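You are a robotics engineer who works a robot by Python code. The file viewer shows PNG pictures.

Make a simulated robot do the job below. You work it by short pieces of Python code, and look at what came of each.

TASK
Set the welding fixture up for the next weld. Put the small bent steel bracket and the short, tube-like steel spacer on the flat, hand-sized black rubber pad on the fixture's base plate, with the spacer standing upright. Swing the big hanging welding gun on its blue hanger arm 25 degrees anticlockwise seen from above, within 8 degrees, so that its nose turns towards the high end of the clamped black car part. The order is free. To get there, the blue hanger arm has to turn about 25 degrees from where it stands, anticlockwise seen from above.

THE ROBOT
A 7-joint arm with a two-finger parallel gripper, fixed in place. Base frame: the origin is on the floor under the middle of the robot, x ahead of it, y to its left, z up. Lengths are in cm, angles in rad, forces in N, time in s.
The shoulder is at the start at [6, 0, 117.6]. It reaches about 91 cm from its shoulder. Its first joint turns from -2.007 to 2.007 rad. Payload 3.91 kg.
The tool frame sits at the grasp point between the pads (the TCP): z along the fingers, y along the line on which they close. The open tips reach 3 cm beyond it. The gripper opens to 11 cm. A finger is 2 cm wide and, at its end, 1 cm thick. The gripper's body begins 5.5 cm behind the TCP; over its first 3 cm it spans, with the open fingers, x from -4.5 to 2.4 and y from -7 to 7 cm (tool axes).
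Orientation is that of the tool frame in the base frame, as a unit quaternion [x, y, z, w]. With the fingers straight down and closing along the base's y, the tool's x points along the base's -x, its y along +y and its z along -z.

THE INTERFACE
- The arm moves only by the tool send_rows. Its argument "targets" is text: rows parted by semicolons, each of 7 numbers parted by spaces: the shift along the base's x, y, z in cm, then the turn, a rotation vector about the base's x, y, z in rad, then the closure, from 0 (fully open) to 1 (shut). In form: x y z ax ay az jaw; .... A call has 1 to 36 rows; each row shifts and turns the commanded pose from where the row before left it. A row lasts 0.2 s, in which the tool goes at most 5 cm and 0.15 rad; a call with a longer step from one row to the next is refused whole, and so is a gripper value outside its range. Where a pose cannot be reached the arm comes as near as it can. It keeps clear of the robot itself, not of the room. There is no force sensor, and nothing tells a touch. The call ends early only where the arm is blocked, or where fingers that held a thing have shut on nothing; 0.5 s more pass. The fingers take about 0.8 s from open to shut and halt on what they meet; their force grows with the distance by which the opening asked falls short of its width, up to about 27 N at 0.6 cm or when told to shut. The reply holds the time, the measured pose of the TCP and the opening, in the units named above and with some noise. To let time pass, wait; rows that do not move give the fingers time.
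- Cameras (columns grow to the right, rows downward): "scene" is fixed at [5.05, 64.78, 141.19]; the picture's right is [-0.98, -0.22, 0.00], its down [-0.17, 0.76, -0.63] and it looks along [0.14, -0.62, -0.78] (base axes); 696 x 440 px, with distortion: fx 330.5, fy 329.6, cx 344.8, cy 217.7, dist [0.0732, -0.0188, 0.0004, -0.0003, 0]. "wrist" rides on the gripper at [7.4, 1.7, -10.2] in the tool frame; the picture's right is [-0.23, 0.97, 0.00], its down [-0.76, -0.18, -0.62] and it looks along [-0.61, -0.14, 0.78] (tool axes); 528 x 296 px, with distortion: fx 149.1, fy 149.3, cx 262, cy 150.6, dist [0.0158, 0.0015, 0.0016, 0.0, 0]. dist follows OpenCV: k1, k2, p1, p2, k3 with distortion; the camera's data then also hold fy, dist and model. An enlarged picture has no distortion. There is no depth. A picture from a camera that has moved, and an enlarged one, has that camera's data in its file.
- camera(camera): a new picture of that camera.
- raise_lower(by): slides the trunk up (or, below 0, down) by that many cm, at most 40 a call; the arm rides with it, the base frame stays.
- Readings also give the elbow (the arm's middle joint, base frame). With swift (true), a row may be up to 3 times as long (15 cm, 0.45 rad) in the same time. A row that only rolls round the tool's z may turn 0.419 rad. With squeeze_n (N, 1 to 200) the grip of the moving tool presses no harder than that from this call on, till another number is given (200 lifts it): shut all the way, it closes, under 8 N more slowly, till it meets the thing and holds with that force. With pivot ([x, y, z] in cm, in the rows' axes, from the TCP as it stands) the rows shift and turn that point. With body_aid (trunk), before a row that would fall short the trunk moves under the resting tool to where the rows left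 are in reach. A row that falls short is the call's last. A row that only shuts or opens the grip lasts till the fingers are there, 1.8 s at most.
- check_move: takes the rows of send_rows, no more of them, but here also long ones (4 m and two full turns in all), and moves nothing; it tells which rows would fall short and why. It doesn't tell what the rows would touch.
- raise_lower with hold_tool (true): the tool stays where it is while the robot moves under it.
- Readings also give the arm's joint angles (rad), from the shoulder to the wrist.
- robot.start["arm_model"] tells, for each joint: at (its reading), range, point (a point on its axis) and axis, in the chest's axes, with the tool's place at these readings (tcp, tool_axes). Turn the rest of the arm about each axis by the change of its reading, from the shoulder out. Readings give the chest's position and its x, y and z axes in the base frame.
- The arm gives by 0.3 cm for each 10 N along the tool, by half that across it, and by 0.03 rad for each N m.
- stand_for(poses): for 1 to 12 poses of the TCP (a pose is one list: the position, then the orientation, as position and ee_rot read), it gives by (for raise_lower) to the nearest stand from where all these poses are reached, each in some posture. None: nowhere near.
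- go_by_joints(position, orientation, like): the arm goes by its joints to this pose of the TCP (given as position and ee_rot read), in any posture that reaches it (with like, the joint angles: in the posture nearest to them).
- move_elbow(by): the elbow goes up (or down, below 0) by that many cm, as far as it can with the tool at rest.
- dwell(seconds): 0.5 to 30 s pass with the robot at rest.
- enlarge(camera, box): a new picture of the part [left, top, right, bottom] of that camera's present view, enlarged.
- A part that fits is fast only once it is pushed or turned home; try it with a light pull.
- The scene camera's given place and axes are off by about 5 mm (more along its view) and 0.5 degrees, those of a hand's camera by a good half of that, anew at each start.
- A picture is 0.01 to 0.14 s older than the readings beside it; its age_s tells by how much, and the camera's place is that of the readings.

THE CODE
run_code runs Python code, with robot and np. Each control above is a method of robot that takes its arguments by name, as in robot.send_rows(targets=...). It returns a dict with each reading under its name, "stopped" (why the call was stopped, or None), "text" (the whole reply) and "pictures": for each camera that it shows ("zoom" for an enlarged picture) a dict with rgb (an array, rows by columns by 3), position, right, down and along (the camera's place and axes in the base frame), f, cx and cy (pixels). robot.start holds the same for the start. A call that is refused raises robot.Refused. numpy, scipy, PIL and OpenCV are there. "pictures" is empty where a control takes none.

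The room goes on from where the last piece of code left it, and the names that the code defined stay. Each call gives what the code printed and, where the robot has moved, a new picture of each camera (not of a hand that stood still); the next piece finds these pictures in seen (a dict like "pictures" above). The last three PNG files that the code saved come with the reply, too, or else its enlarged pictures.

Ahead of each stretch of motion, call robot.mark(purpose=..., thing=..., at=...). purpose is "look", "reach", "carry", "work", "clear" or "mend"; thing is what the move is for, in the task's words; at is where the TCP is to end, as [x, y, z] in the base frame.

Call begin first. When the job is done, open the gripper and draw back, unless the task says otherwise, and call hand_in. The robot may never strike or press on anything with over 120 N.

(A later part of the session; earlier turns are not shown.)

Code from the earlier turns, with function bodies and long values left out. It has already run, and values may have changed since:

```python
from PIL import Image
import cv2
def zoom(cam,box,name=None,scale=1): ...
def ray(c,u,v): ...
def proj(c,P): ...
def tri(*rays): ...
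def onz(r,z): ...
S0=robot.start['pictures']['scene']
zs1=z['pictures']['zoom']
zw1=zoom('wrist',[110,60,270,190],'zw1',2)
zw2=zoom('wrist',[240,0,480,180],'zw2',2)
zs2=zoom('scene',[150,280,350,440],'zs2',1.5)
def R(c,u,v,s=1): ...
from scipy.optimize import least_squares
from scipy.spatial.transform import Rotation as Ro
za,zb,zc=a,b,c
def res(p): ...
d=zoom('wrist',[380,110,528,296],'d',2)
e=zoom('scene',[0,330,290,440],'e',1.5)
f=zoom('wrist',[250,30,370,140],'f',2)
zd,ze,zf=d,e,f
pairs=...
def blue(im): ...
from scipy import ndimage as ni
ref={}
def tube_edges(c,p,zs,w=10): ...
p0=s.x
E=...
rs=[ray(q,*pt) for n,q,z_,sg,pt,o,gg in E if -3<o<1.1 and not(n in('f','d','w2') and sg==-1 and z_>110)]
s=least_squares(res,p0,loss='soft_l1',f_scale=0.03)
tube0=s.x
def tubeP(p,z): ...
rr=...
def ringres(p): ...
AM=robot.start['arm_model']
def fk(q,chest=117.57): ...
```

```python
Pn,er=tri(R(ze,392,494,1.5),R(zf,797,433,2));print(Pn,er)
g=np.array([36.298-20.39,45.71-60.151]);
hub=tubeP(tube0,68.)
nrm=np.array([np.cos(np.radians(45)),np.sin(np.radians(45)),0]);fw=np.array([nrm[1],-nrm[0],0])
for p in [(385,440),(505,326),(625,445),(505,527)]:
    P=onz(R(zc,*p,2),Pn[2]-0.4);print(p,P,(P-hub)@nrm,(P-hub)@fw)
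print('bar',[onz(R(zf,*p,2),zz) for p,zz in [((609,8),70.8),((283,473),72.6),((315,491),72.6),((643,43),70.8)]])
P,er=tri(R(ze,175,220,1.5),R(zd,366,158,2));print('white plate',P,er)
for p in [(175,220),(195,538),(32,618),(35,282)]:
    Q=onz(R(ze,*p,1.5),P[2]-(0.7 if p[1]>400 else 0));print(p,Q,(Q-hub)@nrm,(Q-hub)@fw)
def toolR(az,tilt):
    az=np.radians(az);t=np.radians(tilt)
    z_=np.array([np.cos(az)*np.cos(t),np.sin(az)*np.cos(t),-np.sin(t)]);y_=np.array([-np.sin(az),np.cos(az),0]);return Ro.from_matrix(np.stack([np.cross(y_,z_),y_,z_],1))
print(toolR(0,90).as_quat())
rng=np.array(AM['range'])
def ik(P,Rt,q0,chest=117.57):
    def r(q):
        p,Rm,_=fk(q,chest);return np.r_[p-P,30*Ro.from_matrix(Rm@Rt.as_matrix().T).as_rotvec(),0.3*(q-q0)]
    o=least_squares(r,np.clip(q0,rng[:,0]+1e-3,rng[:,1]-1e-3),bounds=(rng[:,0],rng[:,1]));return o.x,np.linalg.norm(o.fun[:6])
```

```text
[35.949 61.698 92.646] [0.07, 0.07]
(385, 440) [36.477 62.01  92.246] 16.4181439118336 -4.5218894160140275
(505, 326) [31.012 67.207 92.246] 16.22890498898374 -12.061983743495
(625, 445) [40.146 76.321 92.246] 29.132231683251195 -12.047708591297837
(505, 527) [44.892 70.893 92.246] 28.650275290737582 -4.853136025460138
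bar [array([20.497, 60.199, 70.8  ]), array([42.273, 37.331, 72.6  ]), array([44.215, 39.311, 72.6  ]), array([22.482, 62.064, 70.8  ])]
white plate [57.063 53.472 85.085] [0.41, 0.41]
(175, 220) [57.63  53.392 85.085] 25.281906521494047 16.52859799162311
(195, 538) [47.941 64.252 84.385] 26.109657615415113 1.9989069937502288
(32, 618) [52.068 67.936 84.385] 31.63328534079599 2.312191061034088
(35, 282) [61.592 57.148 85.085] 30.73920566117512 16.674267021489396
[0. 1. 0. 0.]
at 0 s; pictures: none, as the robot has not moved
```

```python
from scipy.spatial.transform import Slerp
from scipy.interpolate import CubicSpline, PchipInterpolator
cmdP=np.array(robot.start['position']);cmdR=Ro.from_quat(robot.start['ee_rot']);cmdJ=0.
def rows_from(poses,P0=None,R0=None):
    P0=cmdP if P0 is None else P0;R0=cmdR if R0 is None else R0
    out=[];mx=[0,0]
    for P,Rr,j in poses:
        dp=P-P0;dr=(Rr*R0.inv()).as_rotvec();mx=[max(mx[0],np.linalg.norm(dp)),max(mx[1],np.linalg.norm(dr))]
        out.append(' '.join(f'{v:.5f}' for v in [*dp,*dr,j]));P0,R0=P,Rr
    return '; '.join(out),mx
log=[]
def run(poses,**kw):
    global cmdP,cmdR,cmdJ,last
    t,mx=rows_from(poses);r=robot.send_rows(targets=t,**kw);last=r;log.append(r)
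    cmdP,cmdR,cmdJ=poses[-1];cmdP=np.array(cmdP)
    print(r['text']);print('stopped',r['stopped'],'cmd',cmdP,'err',np.array(r['position'])-cmdP,(Ro.from_quat(r['ee_rot'])*cmdR.inv()).as_rotvec())
    return r
def ease(t): return t*t*(3-2*t)
def bez(cp,t):
    cp=[np.array(c,float) for c in cp]
    while len(cp)>1: cp=[a*(1-t)+b*t for a,b in zip(cp[:-1],cp[1:])]
    return cp[0]
def boxpts(x,y,z,n=5): return np.array(np.meshgrid(np.linspace(*x,n),np.linspace(*y,2*n),np.linspace(*z,n))).reshape(3,-1).T
def handpts(op=11):
    h=op/2
    return np.vstack([boxpts((-1,1),(h,h+1),(0,3)),boxpts((-1,1),(-h-1,-h),(0,3)),boxpts((-1.2,1.2),(h,h+1.5),(-5.5,0)),boxpts((-1.2,1.2),(-h-1.5,-h),(-5.5,0)),boxpts((-4.5,2.4),(-7,7),(-8.5,-5.5)),boxpts((-4.5,3),(-6.5,6.5),(-12,-8.5)),boxpts((-4.8,4.8),(-4.8,4.8),(-25,-12)),boxpts((5.5,10.5),(-0.8,4.2),(-14,-9))])
def tubeclear(P,Rr,tb,op=11):
    X=Rr.apply(handpts(op))+P;C=np.stack([tb[0]+tb[2]*(X[:,2]-100),tb[1]+tb[3]*(X[:,2]-100)],1)
    return np.linalg.norm(X[:,:2]-C,axis=1).min()-2
ZG=124.;AZ=40
Rg=toolR(AZ,0);ag=Rg.apply([0,0,1]);Ppre=tubeP(tube0,ZG)-8*ag
sl=Slerp([0,1],Ro.concatenate([cmdR,Rg]));N=20
poses=[]
for i in range(1,N+1):
    t=i/N
    poses.append((bez([cmdP,cmdP+[-3,-4,1],Ppre-ag*3.5,Ppre],1-(1-t)**1.4),sl(ease(np.clip((t-0.05)/0.95,0,1))),0.))
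q=np.array(robot.start['joint angles'])
for P,Rr,j in poses:
    q,er=ik(P,Rr,q);print(P,round(tubeclear(P,Rr,tube0),1),q,round(er,2),fk(q)[2][3])
t,mx=rows_from(poses);print(mx);print(robot.check_move(targets=t)['text'])
```

```text
[ 23.294  39.942 116.694] 0.6 [-0.913  0.351  0.316  1.881 -0.133  0.928  1.29 ] 0.0 [ 15.285  13.919 152.844]
[ 22.658  39.501 117.105] 1.1 [-0.921  0.327  0.318  1.904 -0.138  0.921  1.301] 0.0 [ 14.638  13.311 153.242]
[ 22.037  39.279 117.612] 1.4 [-0.942  0.299  0.317  1.929 -0.165  0.902  1.328] 0.0 [ 13.763  12.666 153.675]
[ 21.444  39.239 118.187] 1.5 [-0.974  0.268  0.313  1.955 -0.216  0.874  1.372] 0.0 [ 12.74   11.992 154.109]
[ 20.891  39.349 118.804] 1.9 [-1.017  0.237  0.308  1.984 -0.293  0.84   1.436] 0.0 [ 11.652  11.306 154.511]
[ 20.389  39.578 119.441] 2.5 [-1.068  0.209  0.3    2.015 -0.399  0.805  1.524] 0.0 [ 10.58   10.645 154.855]
[ 19.944  39.899 120.077] 3.5 [-1.126  0.184  0.29   2.05  -0.536  0.773  1.638] 0.0 [  9.594  10.06  155.125]
[ 19.563  40.287 120.696] 3.9 [-1.187  0.166  0.282  2.087 -0.705  0.753  1.778] 0.0 [  8.748   9.614 155.313]
[ 19.251  40.72  121.282] 4.1 [-1.246  0.155  0.276  2.127 -0.898  0.751  1.94 ] 0.0 [  8.069   9.374 155.417]
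[ 19.01   41.178 121.824] 4.4 [-1.299  0.153  0.274  2.17  -1.102  0.772  2.109] 0.0 [  7.558   9.398 155.435]
[ 18.841  41.644 122.312] 4.5 [-1.343  0.16   0.275  2.214 -1.303  0.819  2.271] 0.0 [  7.196   9.726 155.366]
[ 18.742  42.103 122.74 ] 4.7 [-1.378  0.177  0.278  2.258 -1.486  0.888  2.414] 0.0 [  6.958  10.364 155.203]
[ 18.711  42.543 123.102] 5.0 [-1.406  0.201  0.278  2.3   -1.647  0.974  2.533] 0.0 [  6.819  11.284 154.94 ]
[ 18.742  42.955 123.398] 5.2 [-1.427  0.231  0.275  2.338 -1.784  1.069  2.626] 0.0 [  6.758  12.422 154.578]
[ 18.828  43.33  123.628] 5.3 [-1.442  0.266  0.266  2.371 -1.899  1.165  2.697] 0.0 [  6.76   13.684 154.129]
[ 18.959  43.662 123.796] 5.4 [-1.453  0.301  0.253  2.397 -1.993  1.255  2.749] 0.0 [  6.814  14.957 153.625]
[ 19.123  43.948 123.907] 5.5 [-1.459  0.333  0.238  2.417 -2.07   1.333  2.787] 0.0 [  6.907  16.124 153.116]
[ 19.303  44.183 123.969] 5.5 [-1.462  0.36   0.224  2.43  -2.127  1.394  2.811] 0.0 [  7.021  17.075 152.665]
[ 19.475  44.362 123.996] 5.5 [-1.462  0.378  0.213  2.436 -2.164  1.433  2.825] 0.0 [  7.13   17.717 152.342]
[ 19.591  44.466 124.   ] 5.4 [-1.46   0.385  0.208  2.437 -2.179  1.445  2.83 ] 0.0 [  7.197  17.963 152.213]
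[np.float64(0.9859260058695687), np.float64(0.13309247641028815)]
every row is in reach
at 0 s; pictures: scene, wrist
```

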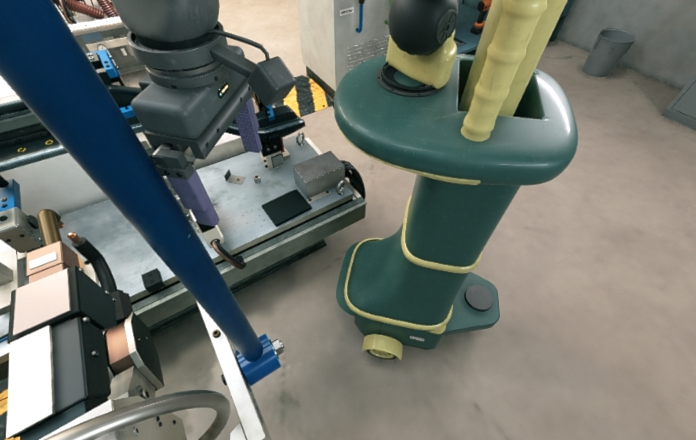

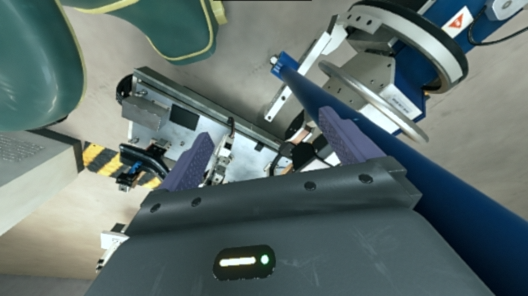

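```python
q0=np.array(robot.start['joint angles'])
qB,er=ik(Ppre,Rg,np.array([-1.42,0.385,0.3,2.43,0.96,-1.44,-0.31]));print(qB,er)
N=22;poses=[];q=q0.copy()
for i in range(1,N+1):
    t=i/N;P=bez([cmdP,cmdP+[-3.5,-5,1],Ppre-ag*3.5,Ppre],1-(1-t)**1.4);u=ease(np.clip((t-0.05)/0.95,0,1))
    qq=q0+(qB-q0)*u
    def r_(x):
        k=qq.copy();k[[0,1,3]]=x;return fk(k)[0]-P
    qq[[0,1,3]]=least_squares(r_,q[[0,1,3]]).x;q=qq
    Rr=Ro.from_matrix(fk(q)[1]) if i<N else Rg
    poses.append((P,Rr,0.));print(P,round(tubeclear(P,Rr,tube0),1),q)
AX=np.array([40.4,67.1,0]);G=tubeP(tube0,ZG)
def swing(G,Rg,AX,deg):
    Q=Ro.from_euler('z',deg,degrees=True);return AX+Q.apply(G-AX),Q*Rg
ext=[(G,Rg,0.)]+[(*swing(G,Rg,AX,d_),0.) for d_ in (5,10,15,20,25,30)]
for P,Rr,j in ext:
    q,er=ik(P,Rr,q);print(P,q,round(er,2))
t,mx=rows_from(poses);print(mx);print(robot.check_move(targets=rows_from(poses+ext)[0])['text'])
```

```text
[-1.405  0.391  0.274  2.437  0.961 -1.466 -0.327] 0.00012074499679313517
[ 23.269  39.828 116.663] 0.7 [-0.918  0.351  0.312  1.882 -0.14   0.932  1.29 ]
[ 22.63   39.277 117.023] 1.3 [-0.924  0.324  0.312  1.911 -0.134  0.919  1.281]
[ 22.019  38.951 117.466] 1.7 [-0.924  0.288  0.311  1.949 -0.114  0.876  1.252]
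[ 21.446  38.816 117.972] 2.2 [-0.92   0.245  0.31   1.996 -0.082  0.806  1.205]
[ 20.916  38.841 118.52 ] 2.8 [-0.915  0.198  0.309  2.05  -0.039  0.713  1.142]
[ 20.435  38.998 119.092] 3.5 [-0.911  0.15   0.307  2.112  0.013  0.598  1.065]
[ 20.007  39.26  119.673] 4.3 [-0.91   0.104  0.305  2.177  0.074  0.467  0.976]
[ 19.635  39.603 120.248] 5.0 [-0.917  0.065  0.302  2.244  0.141  0.32   0.878]
[ 19.322  40.005 120.805] 5.4 [-0.934  0.035  0.3    2.31   0.213  0.163  0.772]
[ 19.069  40.447 121.333] 5.8 [-0.962  0.017  0.297  2.371  0.289 -0.002  0.66 ]
[ 18.876  40.91  121.824] 6.1 [-1.001  0.014  0.295  2.424  0.367 -0.173  0.545]
[ 18.743  41.381 122.27 ] 6.4 [-1.05   0.025  0.292  2.466  0.446 -0.345  0.429]
[ 18.667  41.845 122.667] 6.6 [-1.105  0.049  0.289  2.498  0.524 -0.515  0.314]
[ 18.646  42.292 123.01 ] 6.2 [-1.163  0.084  0.286  2.518  0.6   -0.681  0.202]
[ 18.675  42.712 123.299] 5.8 [-1.22   0.127  0.284  2.526  0.673 -0.839  0.096]
[ 18.75   43.098 123.532] 5.6 [-1.272  0.175  0.282  2.525  0.741 -0.987 -0.004]
[ 18.862  43.445 123.712] 5.5 [-1.316  0.226  0.28   2.514  0.802 -1.12  -0.094]
[ 19.004  43.748 123.842] 5.4 [-1.352  0.276  0.278  2.498  0.855 -1.236 -0.172]
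[ 19.166  44.006 123.928] 5.4 [-1.377  0.32   0.276  2.479  0.899 -1.332 -0.237]
[ 19.333  44.216 123.977] 5.4 [-1.394  0.356  0.275  2.459  0.933 -1.405 -0.285]
[ 19.488  44.375 123.997] 5.4 [-1.403  0.381  0.274  2.444  0.954 -1.45  -0.316]
[ 19.591  44.466 124.   ] 5.4 [-1.405  0.391  0.274  2.437  0.961 -1.466 -0.327]
[ 25.72   49.609 124.   ] [-1.294  0.462  0.203  2.263  0.803 -1.332 -0.366] 0.0
[ 27.3    48.396 124.   ] [-1.22   0.43   0.183  2.332  0.626 -1.296 -0.285] 0.0
[ 28.98   47.325 124.   ] [-1.137  0.407  0.158  2.38   0.429 -1.267 -0.204] 0.0
[ 30.747  46.405 124.   ] [-1.046  0.395  0.132  2.405  0.219 -1.244 -0.123] 0.0
[ 32.587  45.643 124.   ] [-0.953  0.394  0.104  2.406  0.002 -1.227 -0.04 ] 0.0
[ 34.487  45.043 124.   ] [-0.862  0.404  0.078  2.382 -0.214 -1.214  0.044] 0.0
[ 36.432  44.612 124.   ] [-0.779  0.424  0.055  2.334 -0.421 -1.209  0.133] 0.0
[np.float64(1.0767154954808058), np.float64(0.13236268000458293)]
every row is in reach
at 0 s; pictures: scene, wrist
```

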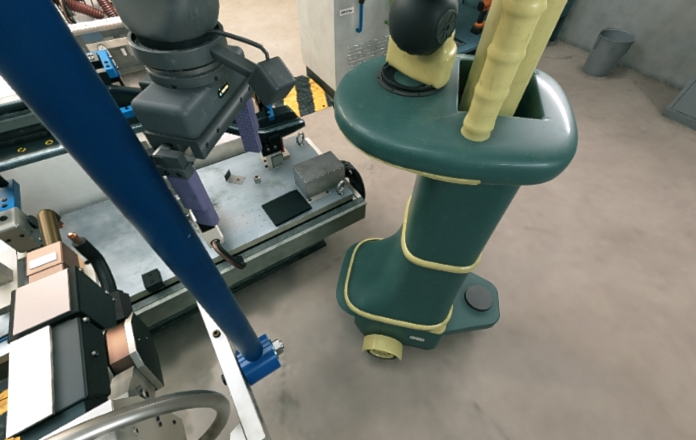

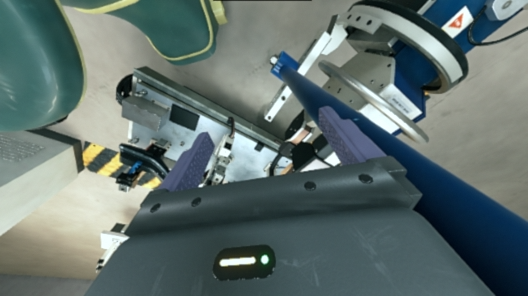

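```python
robot.mark(purpose='reach',thing='blue hanger arm',at=[float(v) for v in G])
r=run(poses)
W1=robot.camera(camera='wrist')['pictures']['wrist'];S1=robot.camera(camera='scene')['pictures']['scene']
def save(c,name,s=2):
    im=Image.fromarray(c['rgb'] if isinstance(c,dict) else c);im.resize((int(im.width*s),int(im.height*s)),Image.LANCZOS).save(name+'.png')
save(W1,'w1',2.5)
```

```text
clock: 5.1
position: [19.44, 44.45, 124.0]
ee_rot: [-0.241, 0.665, 0.244, 0.664]
opening: 11.0
joint angles: [-1.487, 0.384, 0.183, 2.44, 0.967, -1.442, -0.302]
elbow: [6.91, 17.79, 152.4]
joints allow a turn about the tool's z of: [3.665, -2.793]
trunk travel left (down, up): [-76.1, 22.9]
chest position: [-0.02, -0.11, 117.6]
chest axes: [[1.0, 0.0002, -0.0001], [-0.0002, 1.0, 0.0001], [0.0001, -0.0001, 1.0]]
stopped None cmd [ 19.591  44.466 124.   ] err [-0.151 -0.016  0.   ] [0.004 0.003 0.002]
at 5 s; pictures: scene, wrist, w1.png
```

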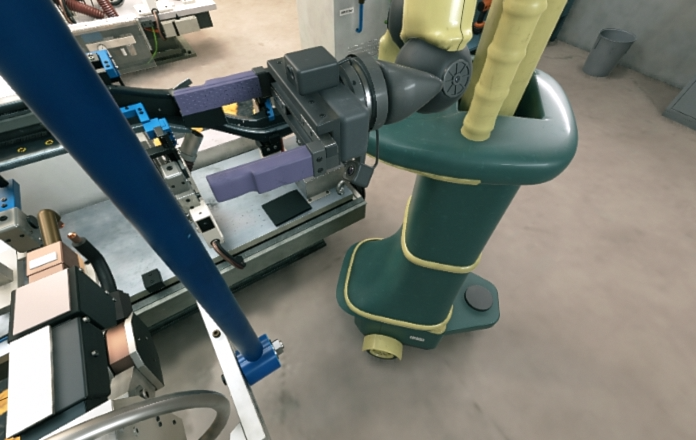

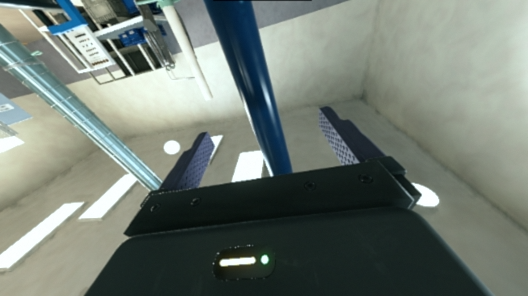

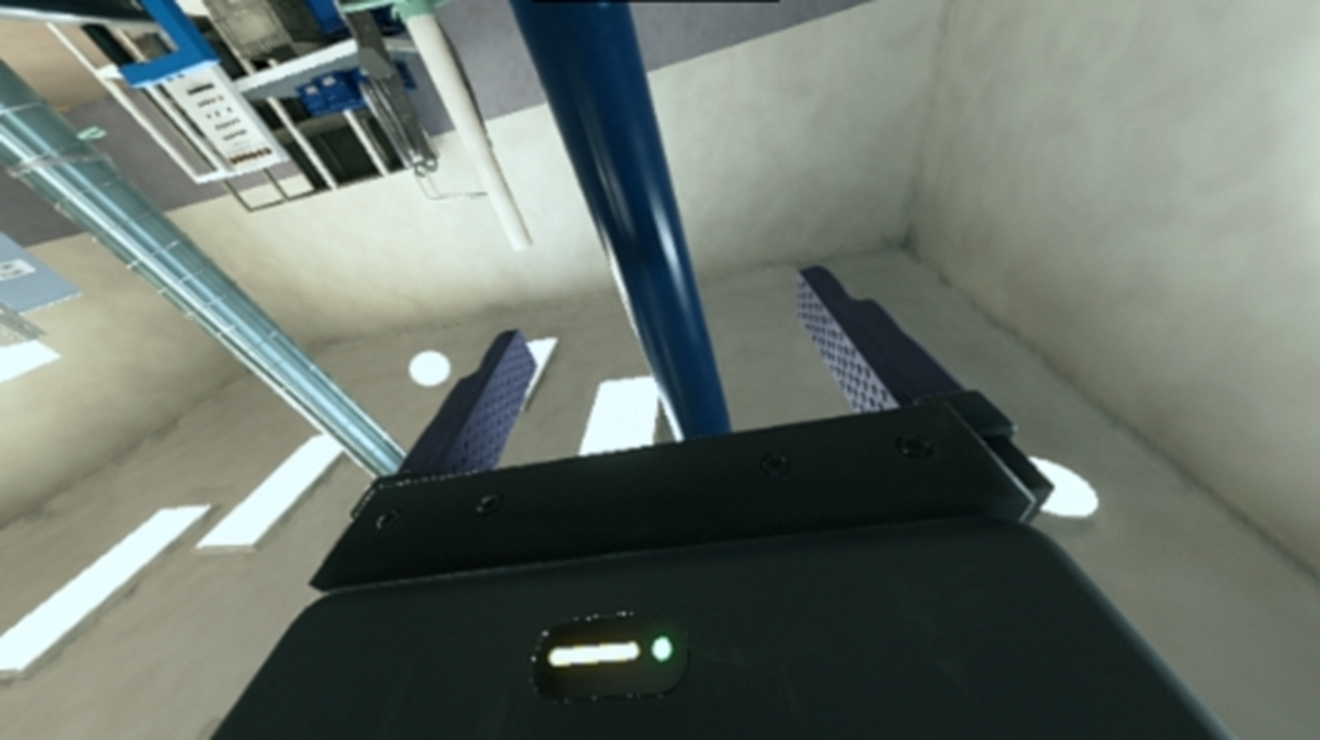

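```python
zt=zoom('wrist',[170,0,350,180],'zt',2)
ee=tube_edges(zt,tube0,np.arange(116,137,1.5),6);print([(float(z_),sg,float(o)) for z_,sg,pt,o,gg in ee])
rs0=list(rs)
rs=rs0+[ray(zt,*pt) for z_,sg,pt,o,gg in ee if z_<134]
s=least_squares(res,tube0,loss='soft_l1',f_scale=0.1);tube1=s.x;print(tube1,np.std(res(tube1)),tubeP(tube1,ZG),G)
zfix=zoom('scene',[100,70,330,270],'zfix',1.8)
```

```text
[(116.0, -1, -0.75), (116.0, 1, 0.5), (117.5, -1, -0.5), (117.5, 1, 0.5), (119.0, -1, -0.5), (119.0, 1, 0.5), (120.5, -1, -0.25), (120.5, 1, 0.5), (122.0, -1, -5.25), (122.0, 1, 0.25), (123.5, -1, -4.5), (123.5, 1, 0.0), (125.0, -1, -3.75), (125.0, 1, 0.0), (126.5, -1, -1.75), (126.5, 1, -0.25), (128.0, -1, -1.25), (128.0, 1, 0.0), (129.5, -1, -1.0), (129.5, 1, 0.0), (131.0, -1, -0.5), (131.0, 1, 0.0), (132.5, -1, 3.5), (132.5, 1, 0.25), (134.0, -1, -4.25), (134.0, 1, 0.0), (135.5, -1, -4.25), (135.5, 1, -0.25)]
[26.716 48.58  -0.042  0.044  1.973] 0.07715615944208949 [ 25.697  49.632 124.   ] [ 25.72   49.609 124.   ]
at 5 s; pictures: zt.png, zfix.png
```

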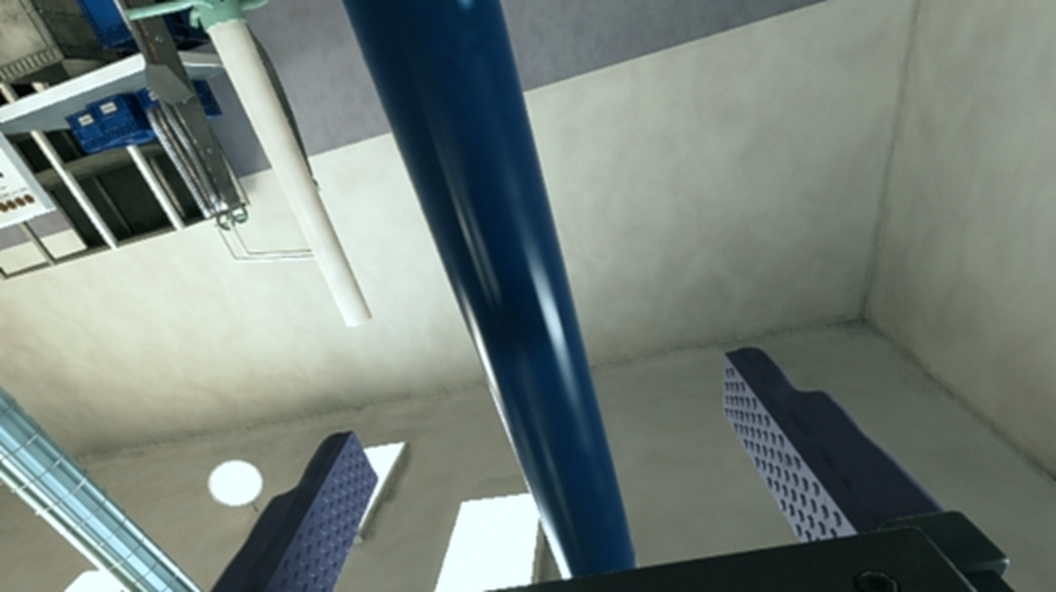

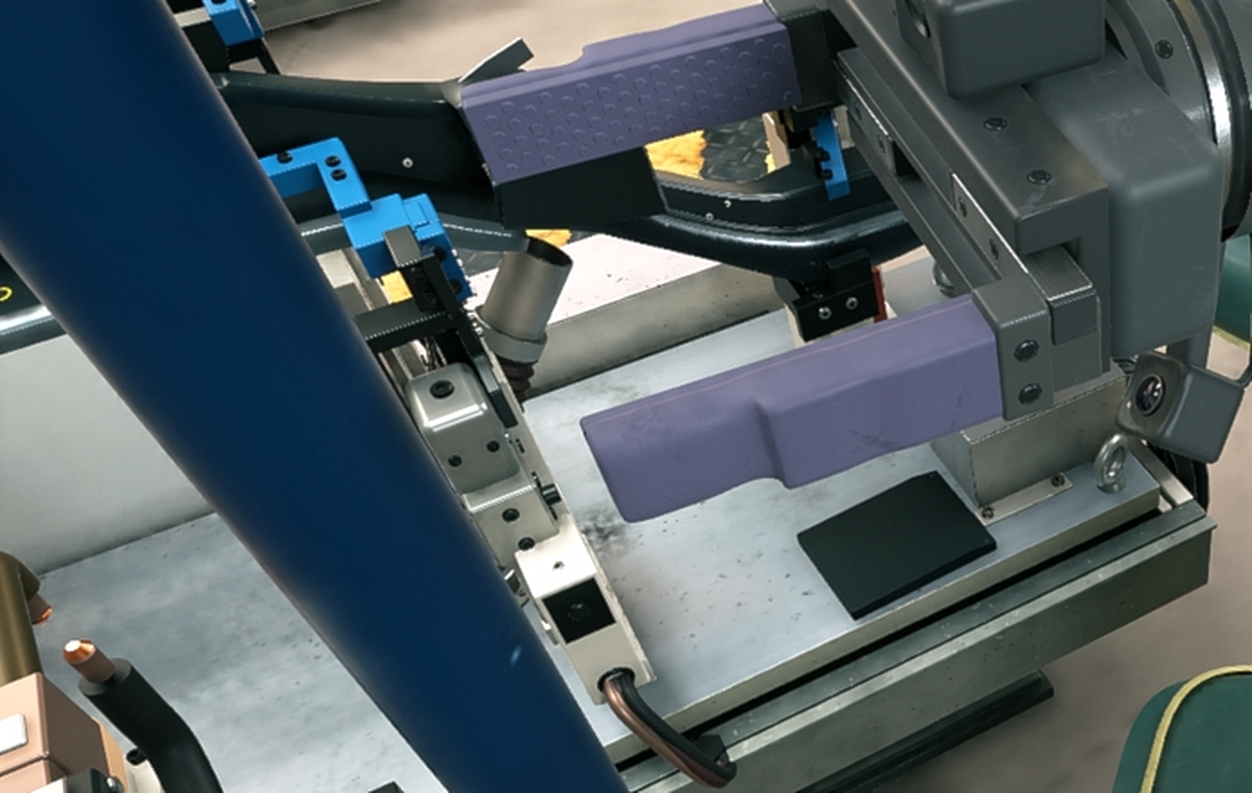

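```python
G=tubeP(tube1,ZG)
D=np.array([tube1[2],tube1[3],1.]);D/=np.linalg.norm(D)
z_=ag-D*(ag@D);z_/=np.linalg.norm(z_);Rg2=Ro.from_matrix(np.stack([-D,np.cross(z_,-D),z_],1))
def seg(P1,R1,j1,N,P0=None,R0=None,j0=None,f=ease):
    P0=cmdP if P0 is None else np.array(P0);R0=cmdR if R0 is None else R0;j0=cmdJ if j0 is None else j0
    sl=Slerp([0,1],Ro.concatenate([R0,R1]));P1=np.array(P1,float)
    return [(P0+(P1-P0)*f(i/N),sl(f(i/N)),j0+(j1-j0)*f(i/N)) for i in range(1,N+1)]
Gc=G+np.array([0.08,0,0])+0.2*ag
poses=seg(Gc,Rg2,0.3,6)+[(Gc,Rg2,1.0)]
r=run(poses,squeeze_n=20)
```

```text
clock: 7.9
position: [25.77, 49.58, 124.08]
ee_rot: [-0.261, 0.656, 0.219, 0.674]
opening: 4.07
joint angles: [-1.396, 0.459, 0.079, 2.258, 0.812, -1.299, -0.391]
elbow: [9.26, 20.58, 150.27]
joints allow a turn about the tool's z of: [4.363, -2.793]
trunk travel left (down, up): [-76.1, 22.9]
chest position: [-0.02, -0.12, 117.53]
chest axes: [[1.0, 0.0002, -0.0001], [-0.0002, 1.0, 0.0002], [0.0001, -0.0002, 1.0]]
stopped None cmd [ 25.931  49.76  124.   ] err [-0.161 -0.18   0.08 ] [-0.003 -0.002 -0.006]
at 8 s; pictures: scene, wrist
```

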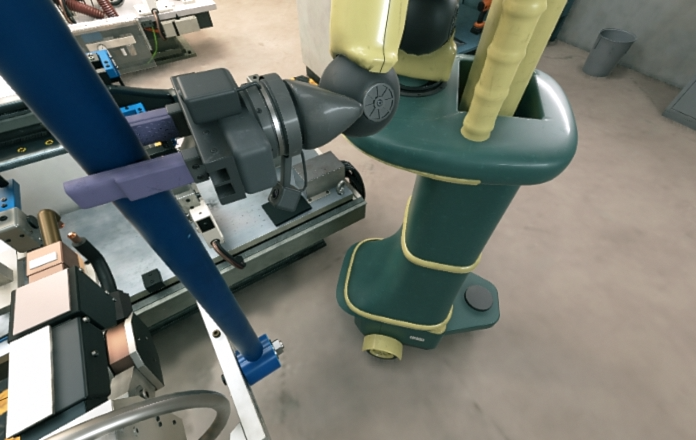

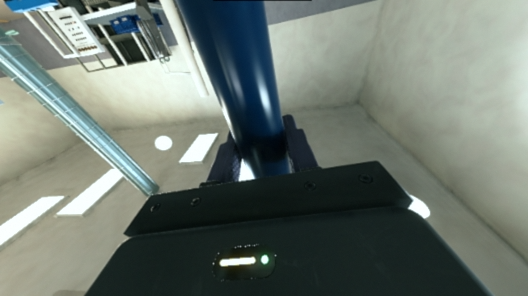

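```python
Gs,Rs=cmdP.copy(),cmdR
robot.mark(purpose='work',thing='blue hanger arm',at=[float(v) for v in swing(Gs,Rs,AX,25)[0]])
N=8
r=run([(*swing(Gs,Rs,AX,8*ease(i/N)),1.0) for i in range(1,N+1)],squeeze_n=200)
ze1=zoom('scene',[0,330,290,440],'e1',1.5)
zb1=zoom('scene',[0,180,260,440],'b1',1.5)
```

```text
clock: 10.0
position: [27.91, 47.92, 124.02]
ee_rot: [-0.31, 0.633, 0.273, 0.655]
opening: 4.07
joint angles: [-1.276, 0.412, 0.047, 2.367, 0.494, -1.262, -0.246]
elbow: [11.23, 18.02, 151.66]
joints allow a turn about the tool's z of: [5.236, -2.967]
trunk travel left (down, up): [-76.1, 22.9]
chest position: [-0.03, -0.09, 117.56]
chest axes: [[1.0, 0.0002, 0.0008], [-0.0002, 1.0, 0.0001], [-0.0008, -0.0001, 1.0]]
stopped None cmd [ 28.485  47.915 124.   ] err [-0.575  0.005  0.02 ] [ 0.002 -0.001  0.012]
at 10 s; pictures: scene, wrist, e1.png, b1.png
```

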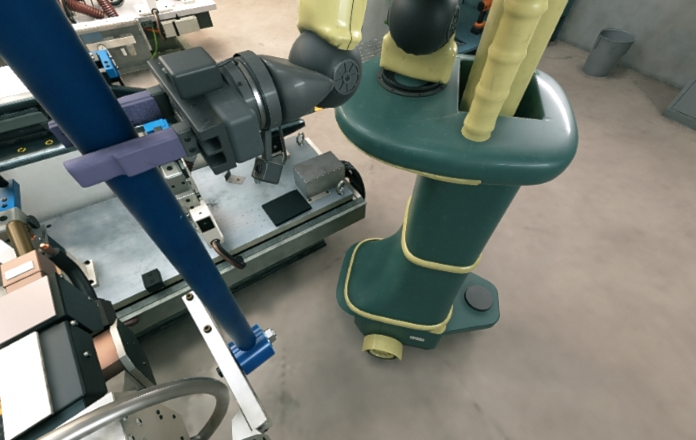

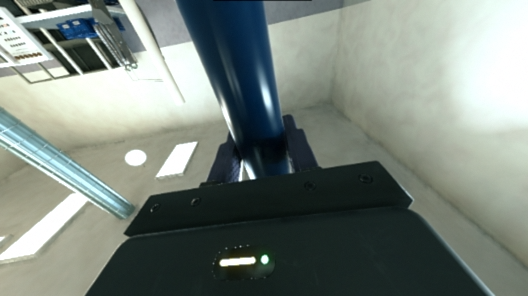

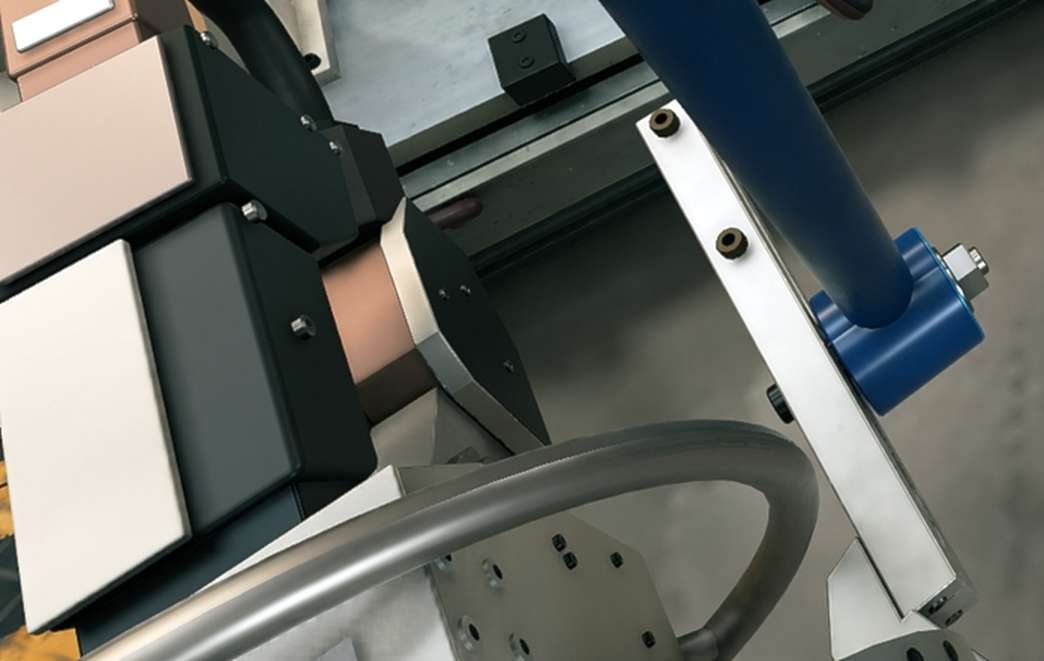

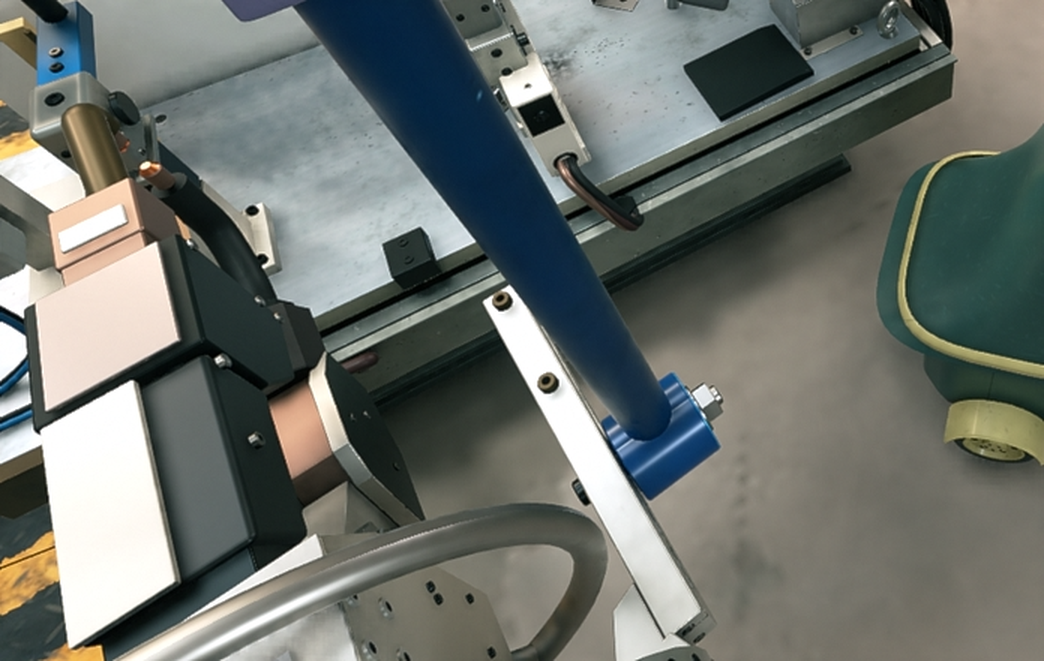

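```python
F3={n:tri(R(ze,*p,1.5),R(zf,*q_,2))[0] for n,p,q_ in pairs}
F0={n:p for n,p,q_ in pairs}
F3['top']=Pn;F0['top']=(392,494)
F3['wp']=np.array([0,0,85.]);F0['wp']=(175,220)
F3['wp2']=np.array([0,0,84.3]);F0['wp2']=(195,538)
F3={n:onz(R(ze,*F0[n],1.5),F3[n][2]) for n in F3}
def fitrot(c,obs,ax=None):
    def r_(x):
        A=np.array([x[1],x[2],0]) if ax is None else ax;Q=Ro.from_euler('z',x[0],degrees=True)
        return np.concatenate([(proj(c,A+Q.apply(F3[n]-A))+0.5)*1.5-0.5-np.array(u) for n,u in obs.items()])
    o=least_squares(r_,[8,40,67]);print(o.x,o.fun.round(1));return o.x
o1=dict(h1=(559,542),h2=(570,560),h3=(616,559),p1=(444,293),p2=(466,290),p3=(509,366),bolt=(731,239),barrear=(956,575),c1=(827,577),c2=(858,537),nut=(979,260),top=(393,466),wp=(126,240),wp2=(191,536))
x=fitrot(ze1,o1)
```

```text
[ 6.113 44.347 66.387] [ 0.  -2.5 -0.1 -2.   0.1 -3.5  2.9 -5.8  2.5 -4.2  2.  -4.7  2.3 -2.5
 -0.1  0.5 -0.8  3.   1.2  0.3  1.7 -1.6  0.6 -2.3 -0.7  5.4 -8.1 12. ]
at 10 s; pictures: none, as the robot has not moved
```

```python
o1b={k:v for k,v in o1.items() if not k.startswith('wp')}
x=fitrot(ze1,o1b)
def depthfrom(x,c0,u0,c1,u1):
    A=np.array([x[1],x[2],0]);Q=Ro.from_euler('z',-x[0],degrees=True);o,d=R(c1,*u1,1.5)
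    return tri(R(c0,*u0,1.5),(A+Q.apply(o-A),Q.apply(d)))
for n in('wp','wp2'):print(depthfrom(x,ze,F0[n],ze1,o1[n]))
print('tip',depthfrom(x,zb,(211,139),zb1,(147,166)),'upper',depthfrom(x,zb,(155,80),zb1,(82,107)))
```

```text
[ 6.614 42.932 65.624] [-0.   0.1  0.   0.4 -0.  -1.1 -0.5 -1.6 -0.9 -0.1 -0.7 -0.8 -0.1 -1.
  0.6 -0.5 -0.2  3.3  1.4  0.4 -0.3 -2.   0.2  0.8]
(array([52.292, 54.554, 90.839]), [0.04, 0.04])
(array([42.652, 64.317, 91.408]), [0.01, 0.01])
tip (array([71.955, 34.686, 81.812]), [0.04, 0.04]) upper (array([72.139, 34.331, 89.205]), [0.01, 0.01])
at 10 s; pictures: none, as the robot has not moved
```

```python
AX2=np.array([42.8,65.8,0]);a0=6.6
Gm=np.array([25.85,49.62,124.])
def arc(a): return swing(Gm,Rs,AX2,a+0.8)[0]
off=cmdP-arc(a0);print(off)
N=14;poses=[]
for i in range(1,N+1):
    u=ease(i/N);a=a0+(25-a0)*u
    poses.append((arc(a)+off*max(0,1-3*u),Ro.from_euler('z',8+(25-8)*u,degrees=True)*Rs,1.0))
robot.mark(purpose='work',thing='blue hanger arm',at=[float(v) for v in poses[-1][0]])
r=run(poses)
ze2=zoom('scene',[0,330,290,440],'e2',1.5)
zb2=zoom('scene',[0,180,260,440],'b2',1.5)
```

```text
[ 0.41   0.344 -0.   ]
clock: 13.2
position: [33.87, 43.82, 124.04]
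ee_rot: [-0.403, 0.58, 0.367, 0.606]
opening: 4.07
joint angles: [-0.949, 0.387, -0.051, 2.419, -0.26, -1.255, 0.042]
elbow: [16.91, 14.93, 152.23]
joints allow a turn about the tool's z of: [5.236, -3.84]
trunk travel left (down, up): [-76.1, 22.9]
chest position: [-0.08, -0.09, 117.56]
chest axes: [[1.0, 0.0002, 0.0012], [-0.0002, 1.0, 0.0001], [-0.0012, -0.0001, 1.0]]
stopped None cmd [ 34.582  43.856 124.   ] err [-0.712 -0.036  0.04 ] [-0.002 -0.001  0.017]
at 13 s; pictures: scene, wrist, e2.png, b2.png
```

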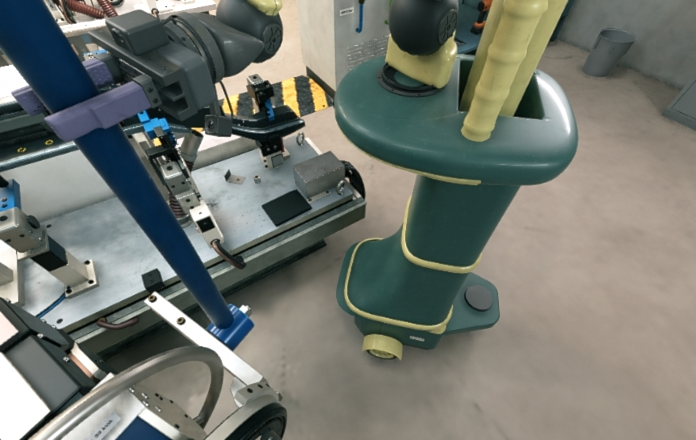

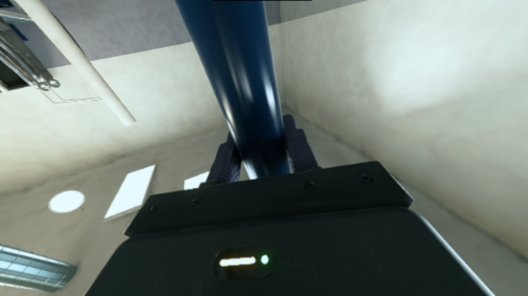

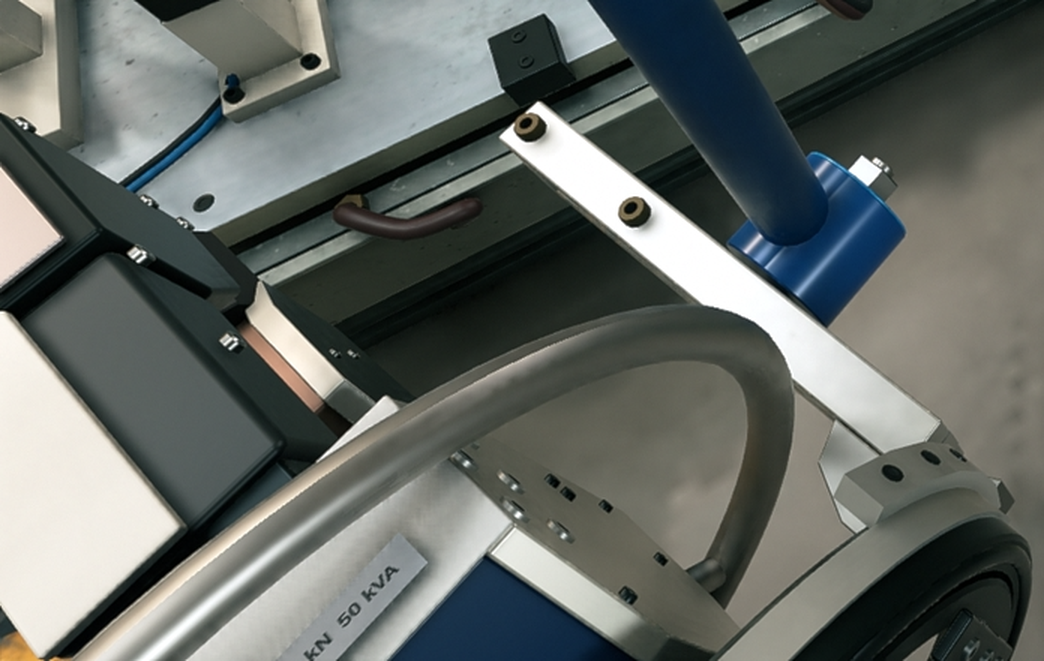

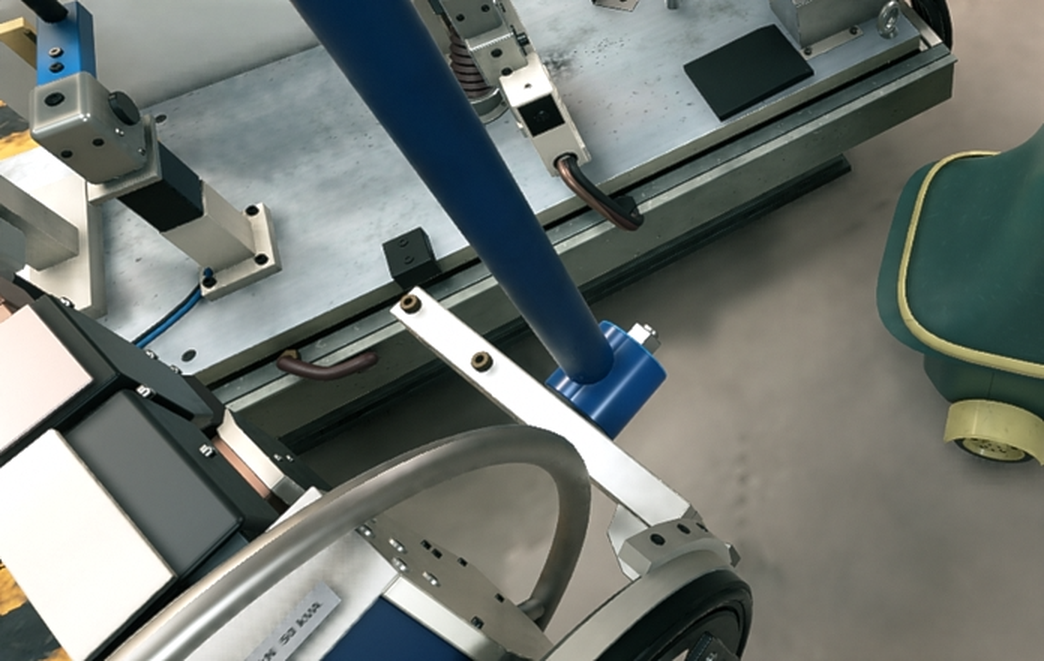

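```python
F3['wp2']=np.array([42.652,64.317,91.408])
o2=dict(h1=(552,481),h2=(568,493),h3=(605,506),p1=(336,353),p2=(353,354),bolt=(632,208),barrear=(941,421),c1=(819,462),c2=(835,420),nut=(881,165),top=(387,396),wp2=(186,529))
x=fitrot(ze2,o2)
zp=zoom('scene',[195,140,311,214],'zp',1.8)
zq=zoom('scene',[120,60,380,270],'zq',2)
```

```text
[24.209 43.379 65.259] [-0.5  0.8 -0.6  2.1 -0.6 -0.8 -1.9 -2.4 -0.8  0.   0.4 -2.9 -1.1 -2.
 -1.   1.9  3.5 -0.7 -0.9  0.3  0.5  3.1  1.8 -1. ]
at 13 s; pictures: zp.png, zq.png
```

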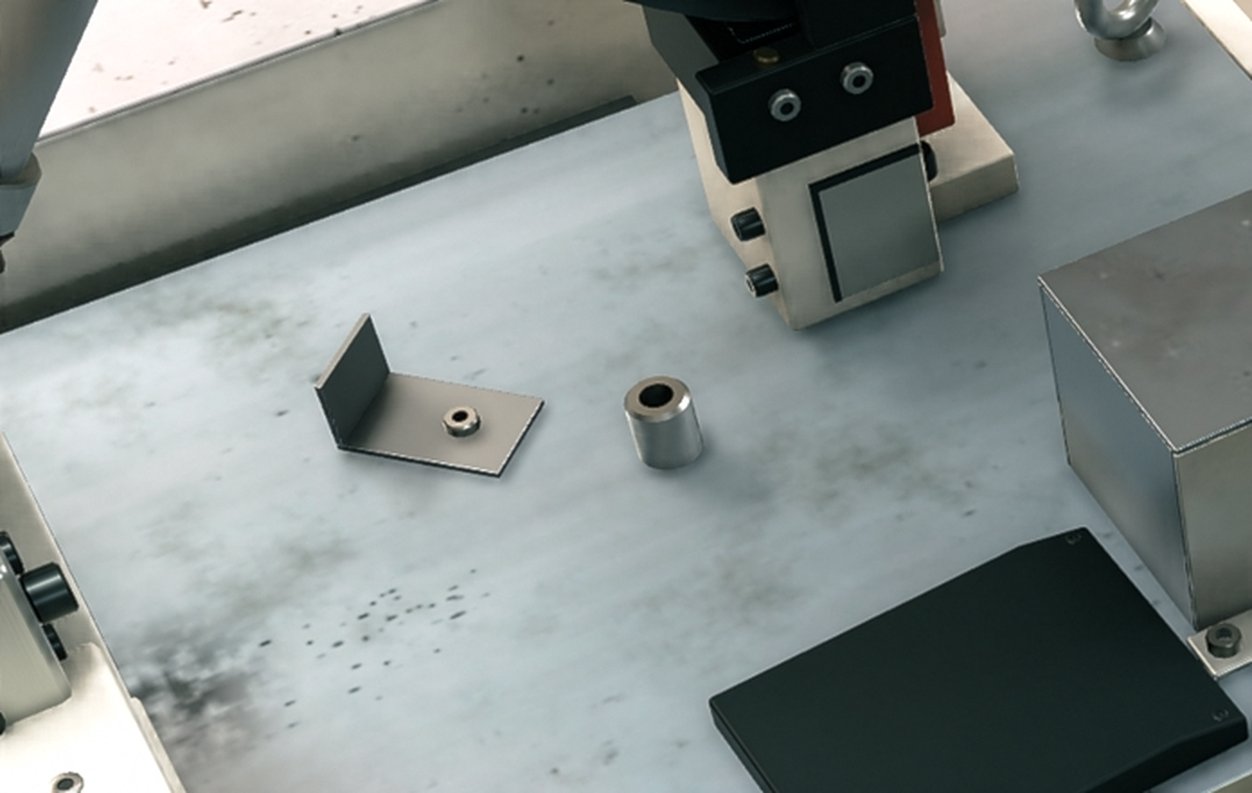

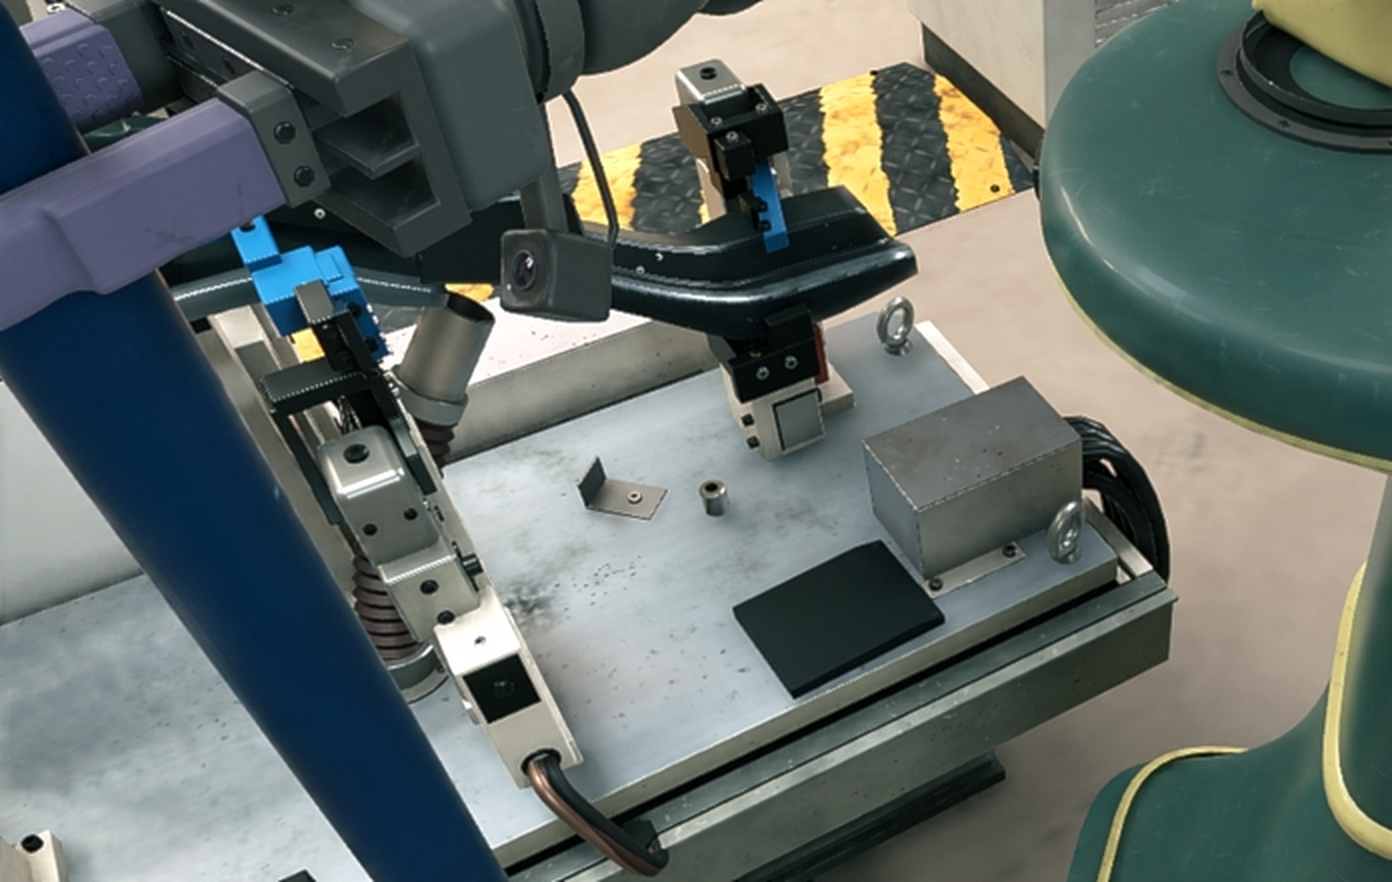

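```python
AX3=np.array([43.379,65.259,0]);Q=Ro.from_euler('z',24.2,degrees=True)
p100=AX3+Q.apply(tubeP(tube1,100)-AX3);dd=Q.apply([tube1[2],tube1[3],1]);tube2=np.array([p100[0],p100[1],dd[0],dd[1],2.1]);print(tube2,tubeP(tube2,124))
for u in [(340,448),(500,474),(544,400),(390,372),(672,450)]: print(u,onz(R(zp,*u,1.8),51))
print('clamp top',tri(R(zq,355,452,2),R(zw1,646,543,2)),tri(R(zq,480,640,2),R(zw1,686,420,2)),tri(R(zq,708,73,2),R(zw1,224,584,2)))
q0=np.array(last['joint angles']);Ph=np.array([49,-9,104.]);Rh=toolR(0,90)
qA,er=ik(Ph,Rh,np.array([0.2,0.5,-0.05,1.9,0.0,0.7,-0.2]));print(qA,er)
az_=cmdR.apply([0,0,1]);J=0.25
N=28;poses=[];q=q0.copy()
for i in range(1,N+1):
    t=i/N;P=bez([cmdP,cmdP-az_*14+[0,0,1],[42,12,126],[49,-7,112],Ph],ease(t));u=ease(np.clip(t/0.8,0,1))
    qq=q0+(qA-q0)*u
    qq[5]=q0[5]+(qA[5]-q0[5])*(1-(1-ease(t))**1.6)
    def r_(x):
        k=qq.copy();k[[0,1,3]]=x;return fk(k)[0]-P
    qq[[0,1,3]]=least_squares(r_,q[[0,1,3]]).x;q=qq
    Rr=Ro.from_matrix(fk(q)[1]) if i<N else Rh
    poses.append((P,Rr,J));print(P,round(tubeclear(P,Rr,tube2,8.25),1),q)
t,mx=rows_from(poses);print(mx);print(robot.check_move(targets=t)['text'])
```

```text
[35.018 43.215 -0.057  0.023  2.1  ] [ 33.657  43.757 124.   ]
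(340, 448) [ 68.925 -14.606  51.   ]
(500, 474) [ 62.776 -14.617  51.   ]
(544, 400) [ 62.75  -18.496  51.   ]
(390, 372) [ 68.846 -18.657  51.   ]
(672, 450) [ 57.235 -17.078  51.   ]
clamp top (array([66.405,  8.067, 78.2  ]), [0.35, 0.35]) (array([58.397, 13.794, 68.037]), [0.05, 0.05]) (array([ 89.329, -92.434,  48.914]), [0.56, 0.56])
[ 0.194  0.559 -0.015  2.005  0.014  0.578 -0.219] 0.0009703761407046456
[ 34.495  43.666 124.014] 1.3 [-0.942  0.386 -0.051  2.416 -0.258 -1.244  0.04 ]
[ 34.261  43.108 124.055] 1.3 [-0.942  0.363 -0.05   2.432 -0.254 -1.212  0.036]
[ 33.94   42.194 124.119] 1.2 [-0.94   0.326 -0.049  2.456 -0.247 -1.162  0.029]
[ 33.609  40.929 124.2  ] 0.9 [-0.935  0.277 -0.048  2.485 -0.237 -1.095  0.02 ]
[ 33.348  39.318 124.287] 0.5 [-0.926  0.22  -0.046  2.516 -0.225 -1.014  0.009]
[ 33.235  37.366 124.361] 1.0 [-0.91   0.156 -0.045  2.546 -0.211 -0.921 -0.004]
[ 33.33   35.083 124.395] 2.4 [-0.885  0.089 -0.043  2.573 -0.196 -0.819 -0.019]
[ 33.672  32.488 124.356] 4.3 [-0.85   0.023 -0.041  2.595 -0.18  -0.709 -0.034]
[ 34.28   29.609 124.209] 6.7 [-0.802 -0.039 -0.038  2.61  -0.163 -0.595 -0.051]
[ 35.145  26.486 123.914] 9.6 [-0.74  -0.092 -0.036  2.617 -0.145 -0.478 -0.068]
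[ 36.24  23.17 123.44] 12.9 [-0.664 -0.13  -0.033  2.614 -0.126 -0.361 -0.085]
[ 37.52   19.723 122.759] 16.5 [-0.576 -0.148 -0.031  2.599 -0.108 -0.245 -0.103]
[ 38.924  16.214 121.857] 19.7 [-0.48  -0.143 -0.029  2.572 -0.09  -0.133 -0.12 ]
[ 40.391  12.72  120.735] 22.5 [-0.38  -0.114 -0.026  2.533 -0.072 -0.027 -0.137]
[ 41.854   9.319 119.407] 25.7 [-0.281 -0.065 -0.024  2.483 -0.056  0.074 -0.153]
[ 43.255   6.089 117.905] 29.0 [-0.188  0.001 -0.022  2.425 -0.04   0.166 -0.167]
[ 44.541   3.098 116.272] 32.2 [-0.104  0.076 -0.02   2.362 -0.026  0.249 -0.181]
[ 45.676   0.407 114.564] 35.2 [-0.031  0.155 -0.019  2.299 -0.013  0.323 -0.193]
[ 46.635  -1.939 112.839] 37.6 [ 0.029  0.232 -0.017  2.237 -0.003  0.387 -0.203]
[ 47.409  -3.914 111.159] 39.6 [ 0.079  0.304 -0.016  2.181  0.006  0.441 -0.211]
[ 48.     -5.511 109.579] 41.3 [ 0.117  0.367 -0.015  2.131  0.011  0.484 -0.216]
[ 48.424  -6.742 108.149] 42.6 [ 0.145  0.422 -0.015  2.09   0.014  0.518 -0.219]
[ 48.705  -7.641 106.904] 43.6 [ 0.165  0.467 -0.015  2.059  0.014  0.543 -0.219]
[ 48.872  -8.255 105.869] 44.2 [ 0.178  0.502 -0.015  2.035  0.014  0.56  -0.219]
[ 48.957  -8.642 105.057] 44.6 [ 0.187  0.528 -0.015  2.02   0.014  0.571 -0.219]
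[ 48.991  -8.862 104.474] 44.9 [ 0.191  0.546 -0.015  2.01   0.014  0.576 -0.219]
[ 48.999  -8.969 104.12 ] 45.0 [ 0.194  0.556 -0.015  2.006  0.014  0.578 -0.219]
[ 49.  -9. 104.] 45.0 [ 0.194  0.559 -0.015  2.005  0.014  0.578 -0.219]
[np.float64(3.9519539593702904), np.float64(0.14218479935119246)]
would fall short: row 7, 8, 9, 10, 11, 12 (row 7: joint 4 at its end (1 is at the shoulder); short by 1.1 cm and 0.035 rad; another posture of the arm reaches the last pose; with body_aid the robot looks for a place from which the rows are in reach)
at 13 s; pictures: scene, wrist
```

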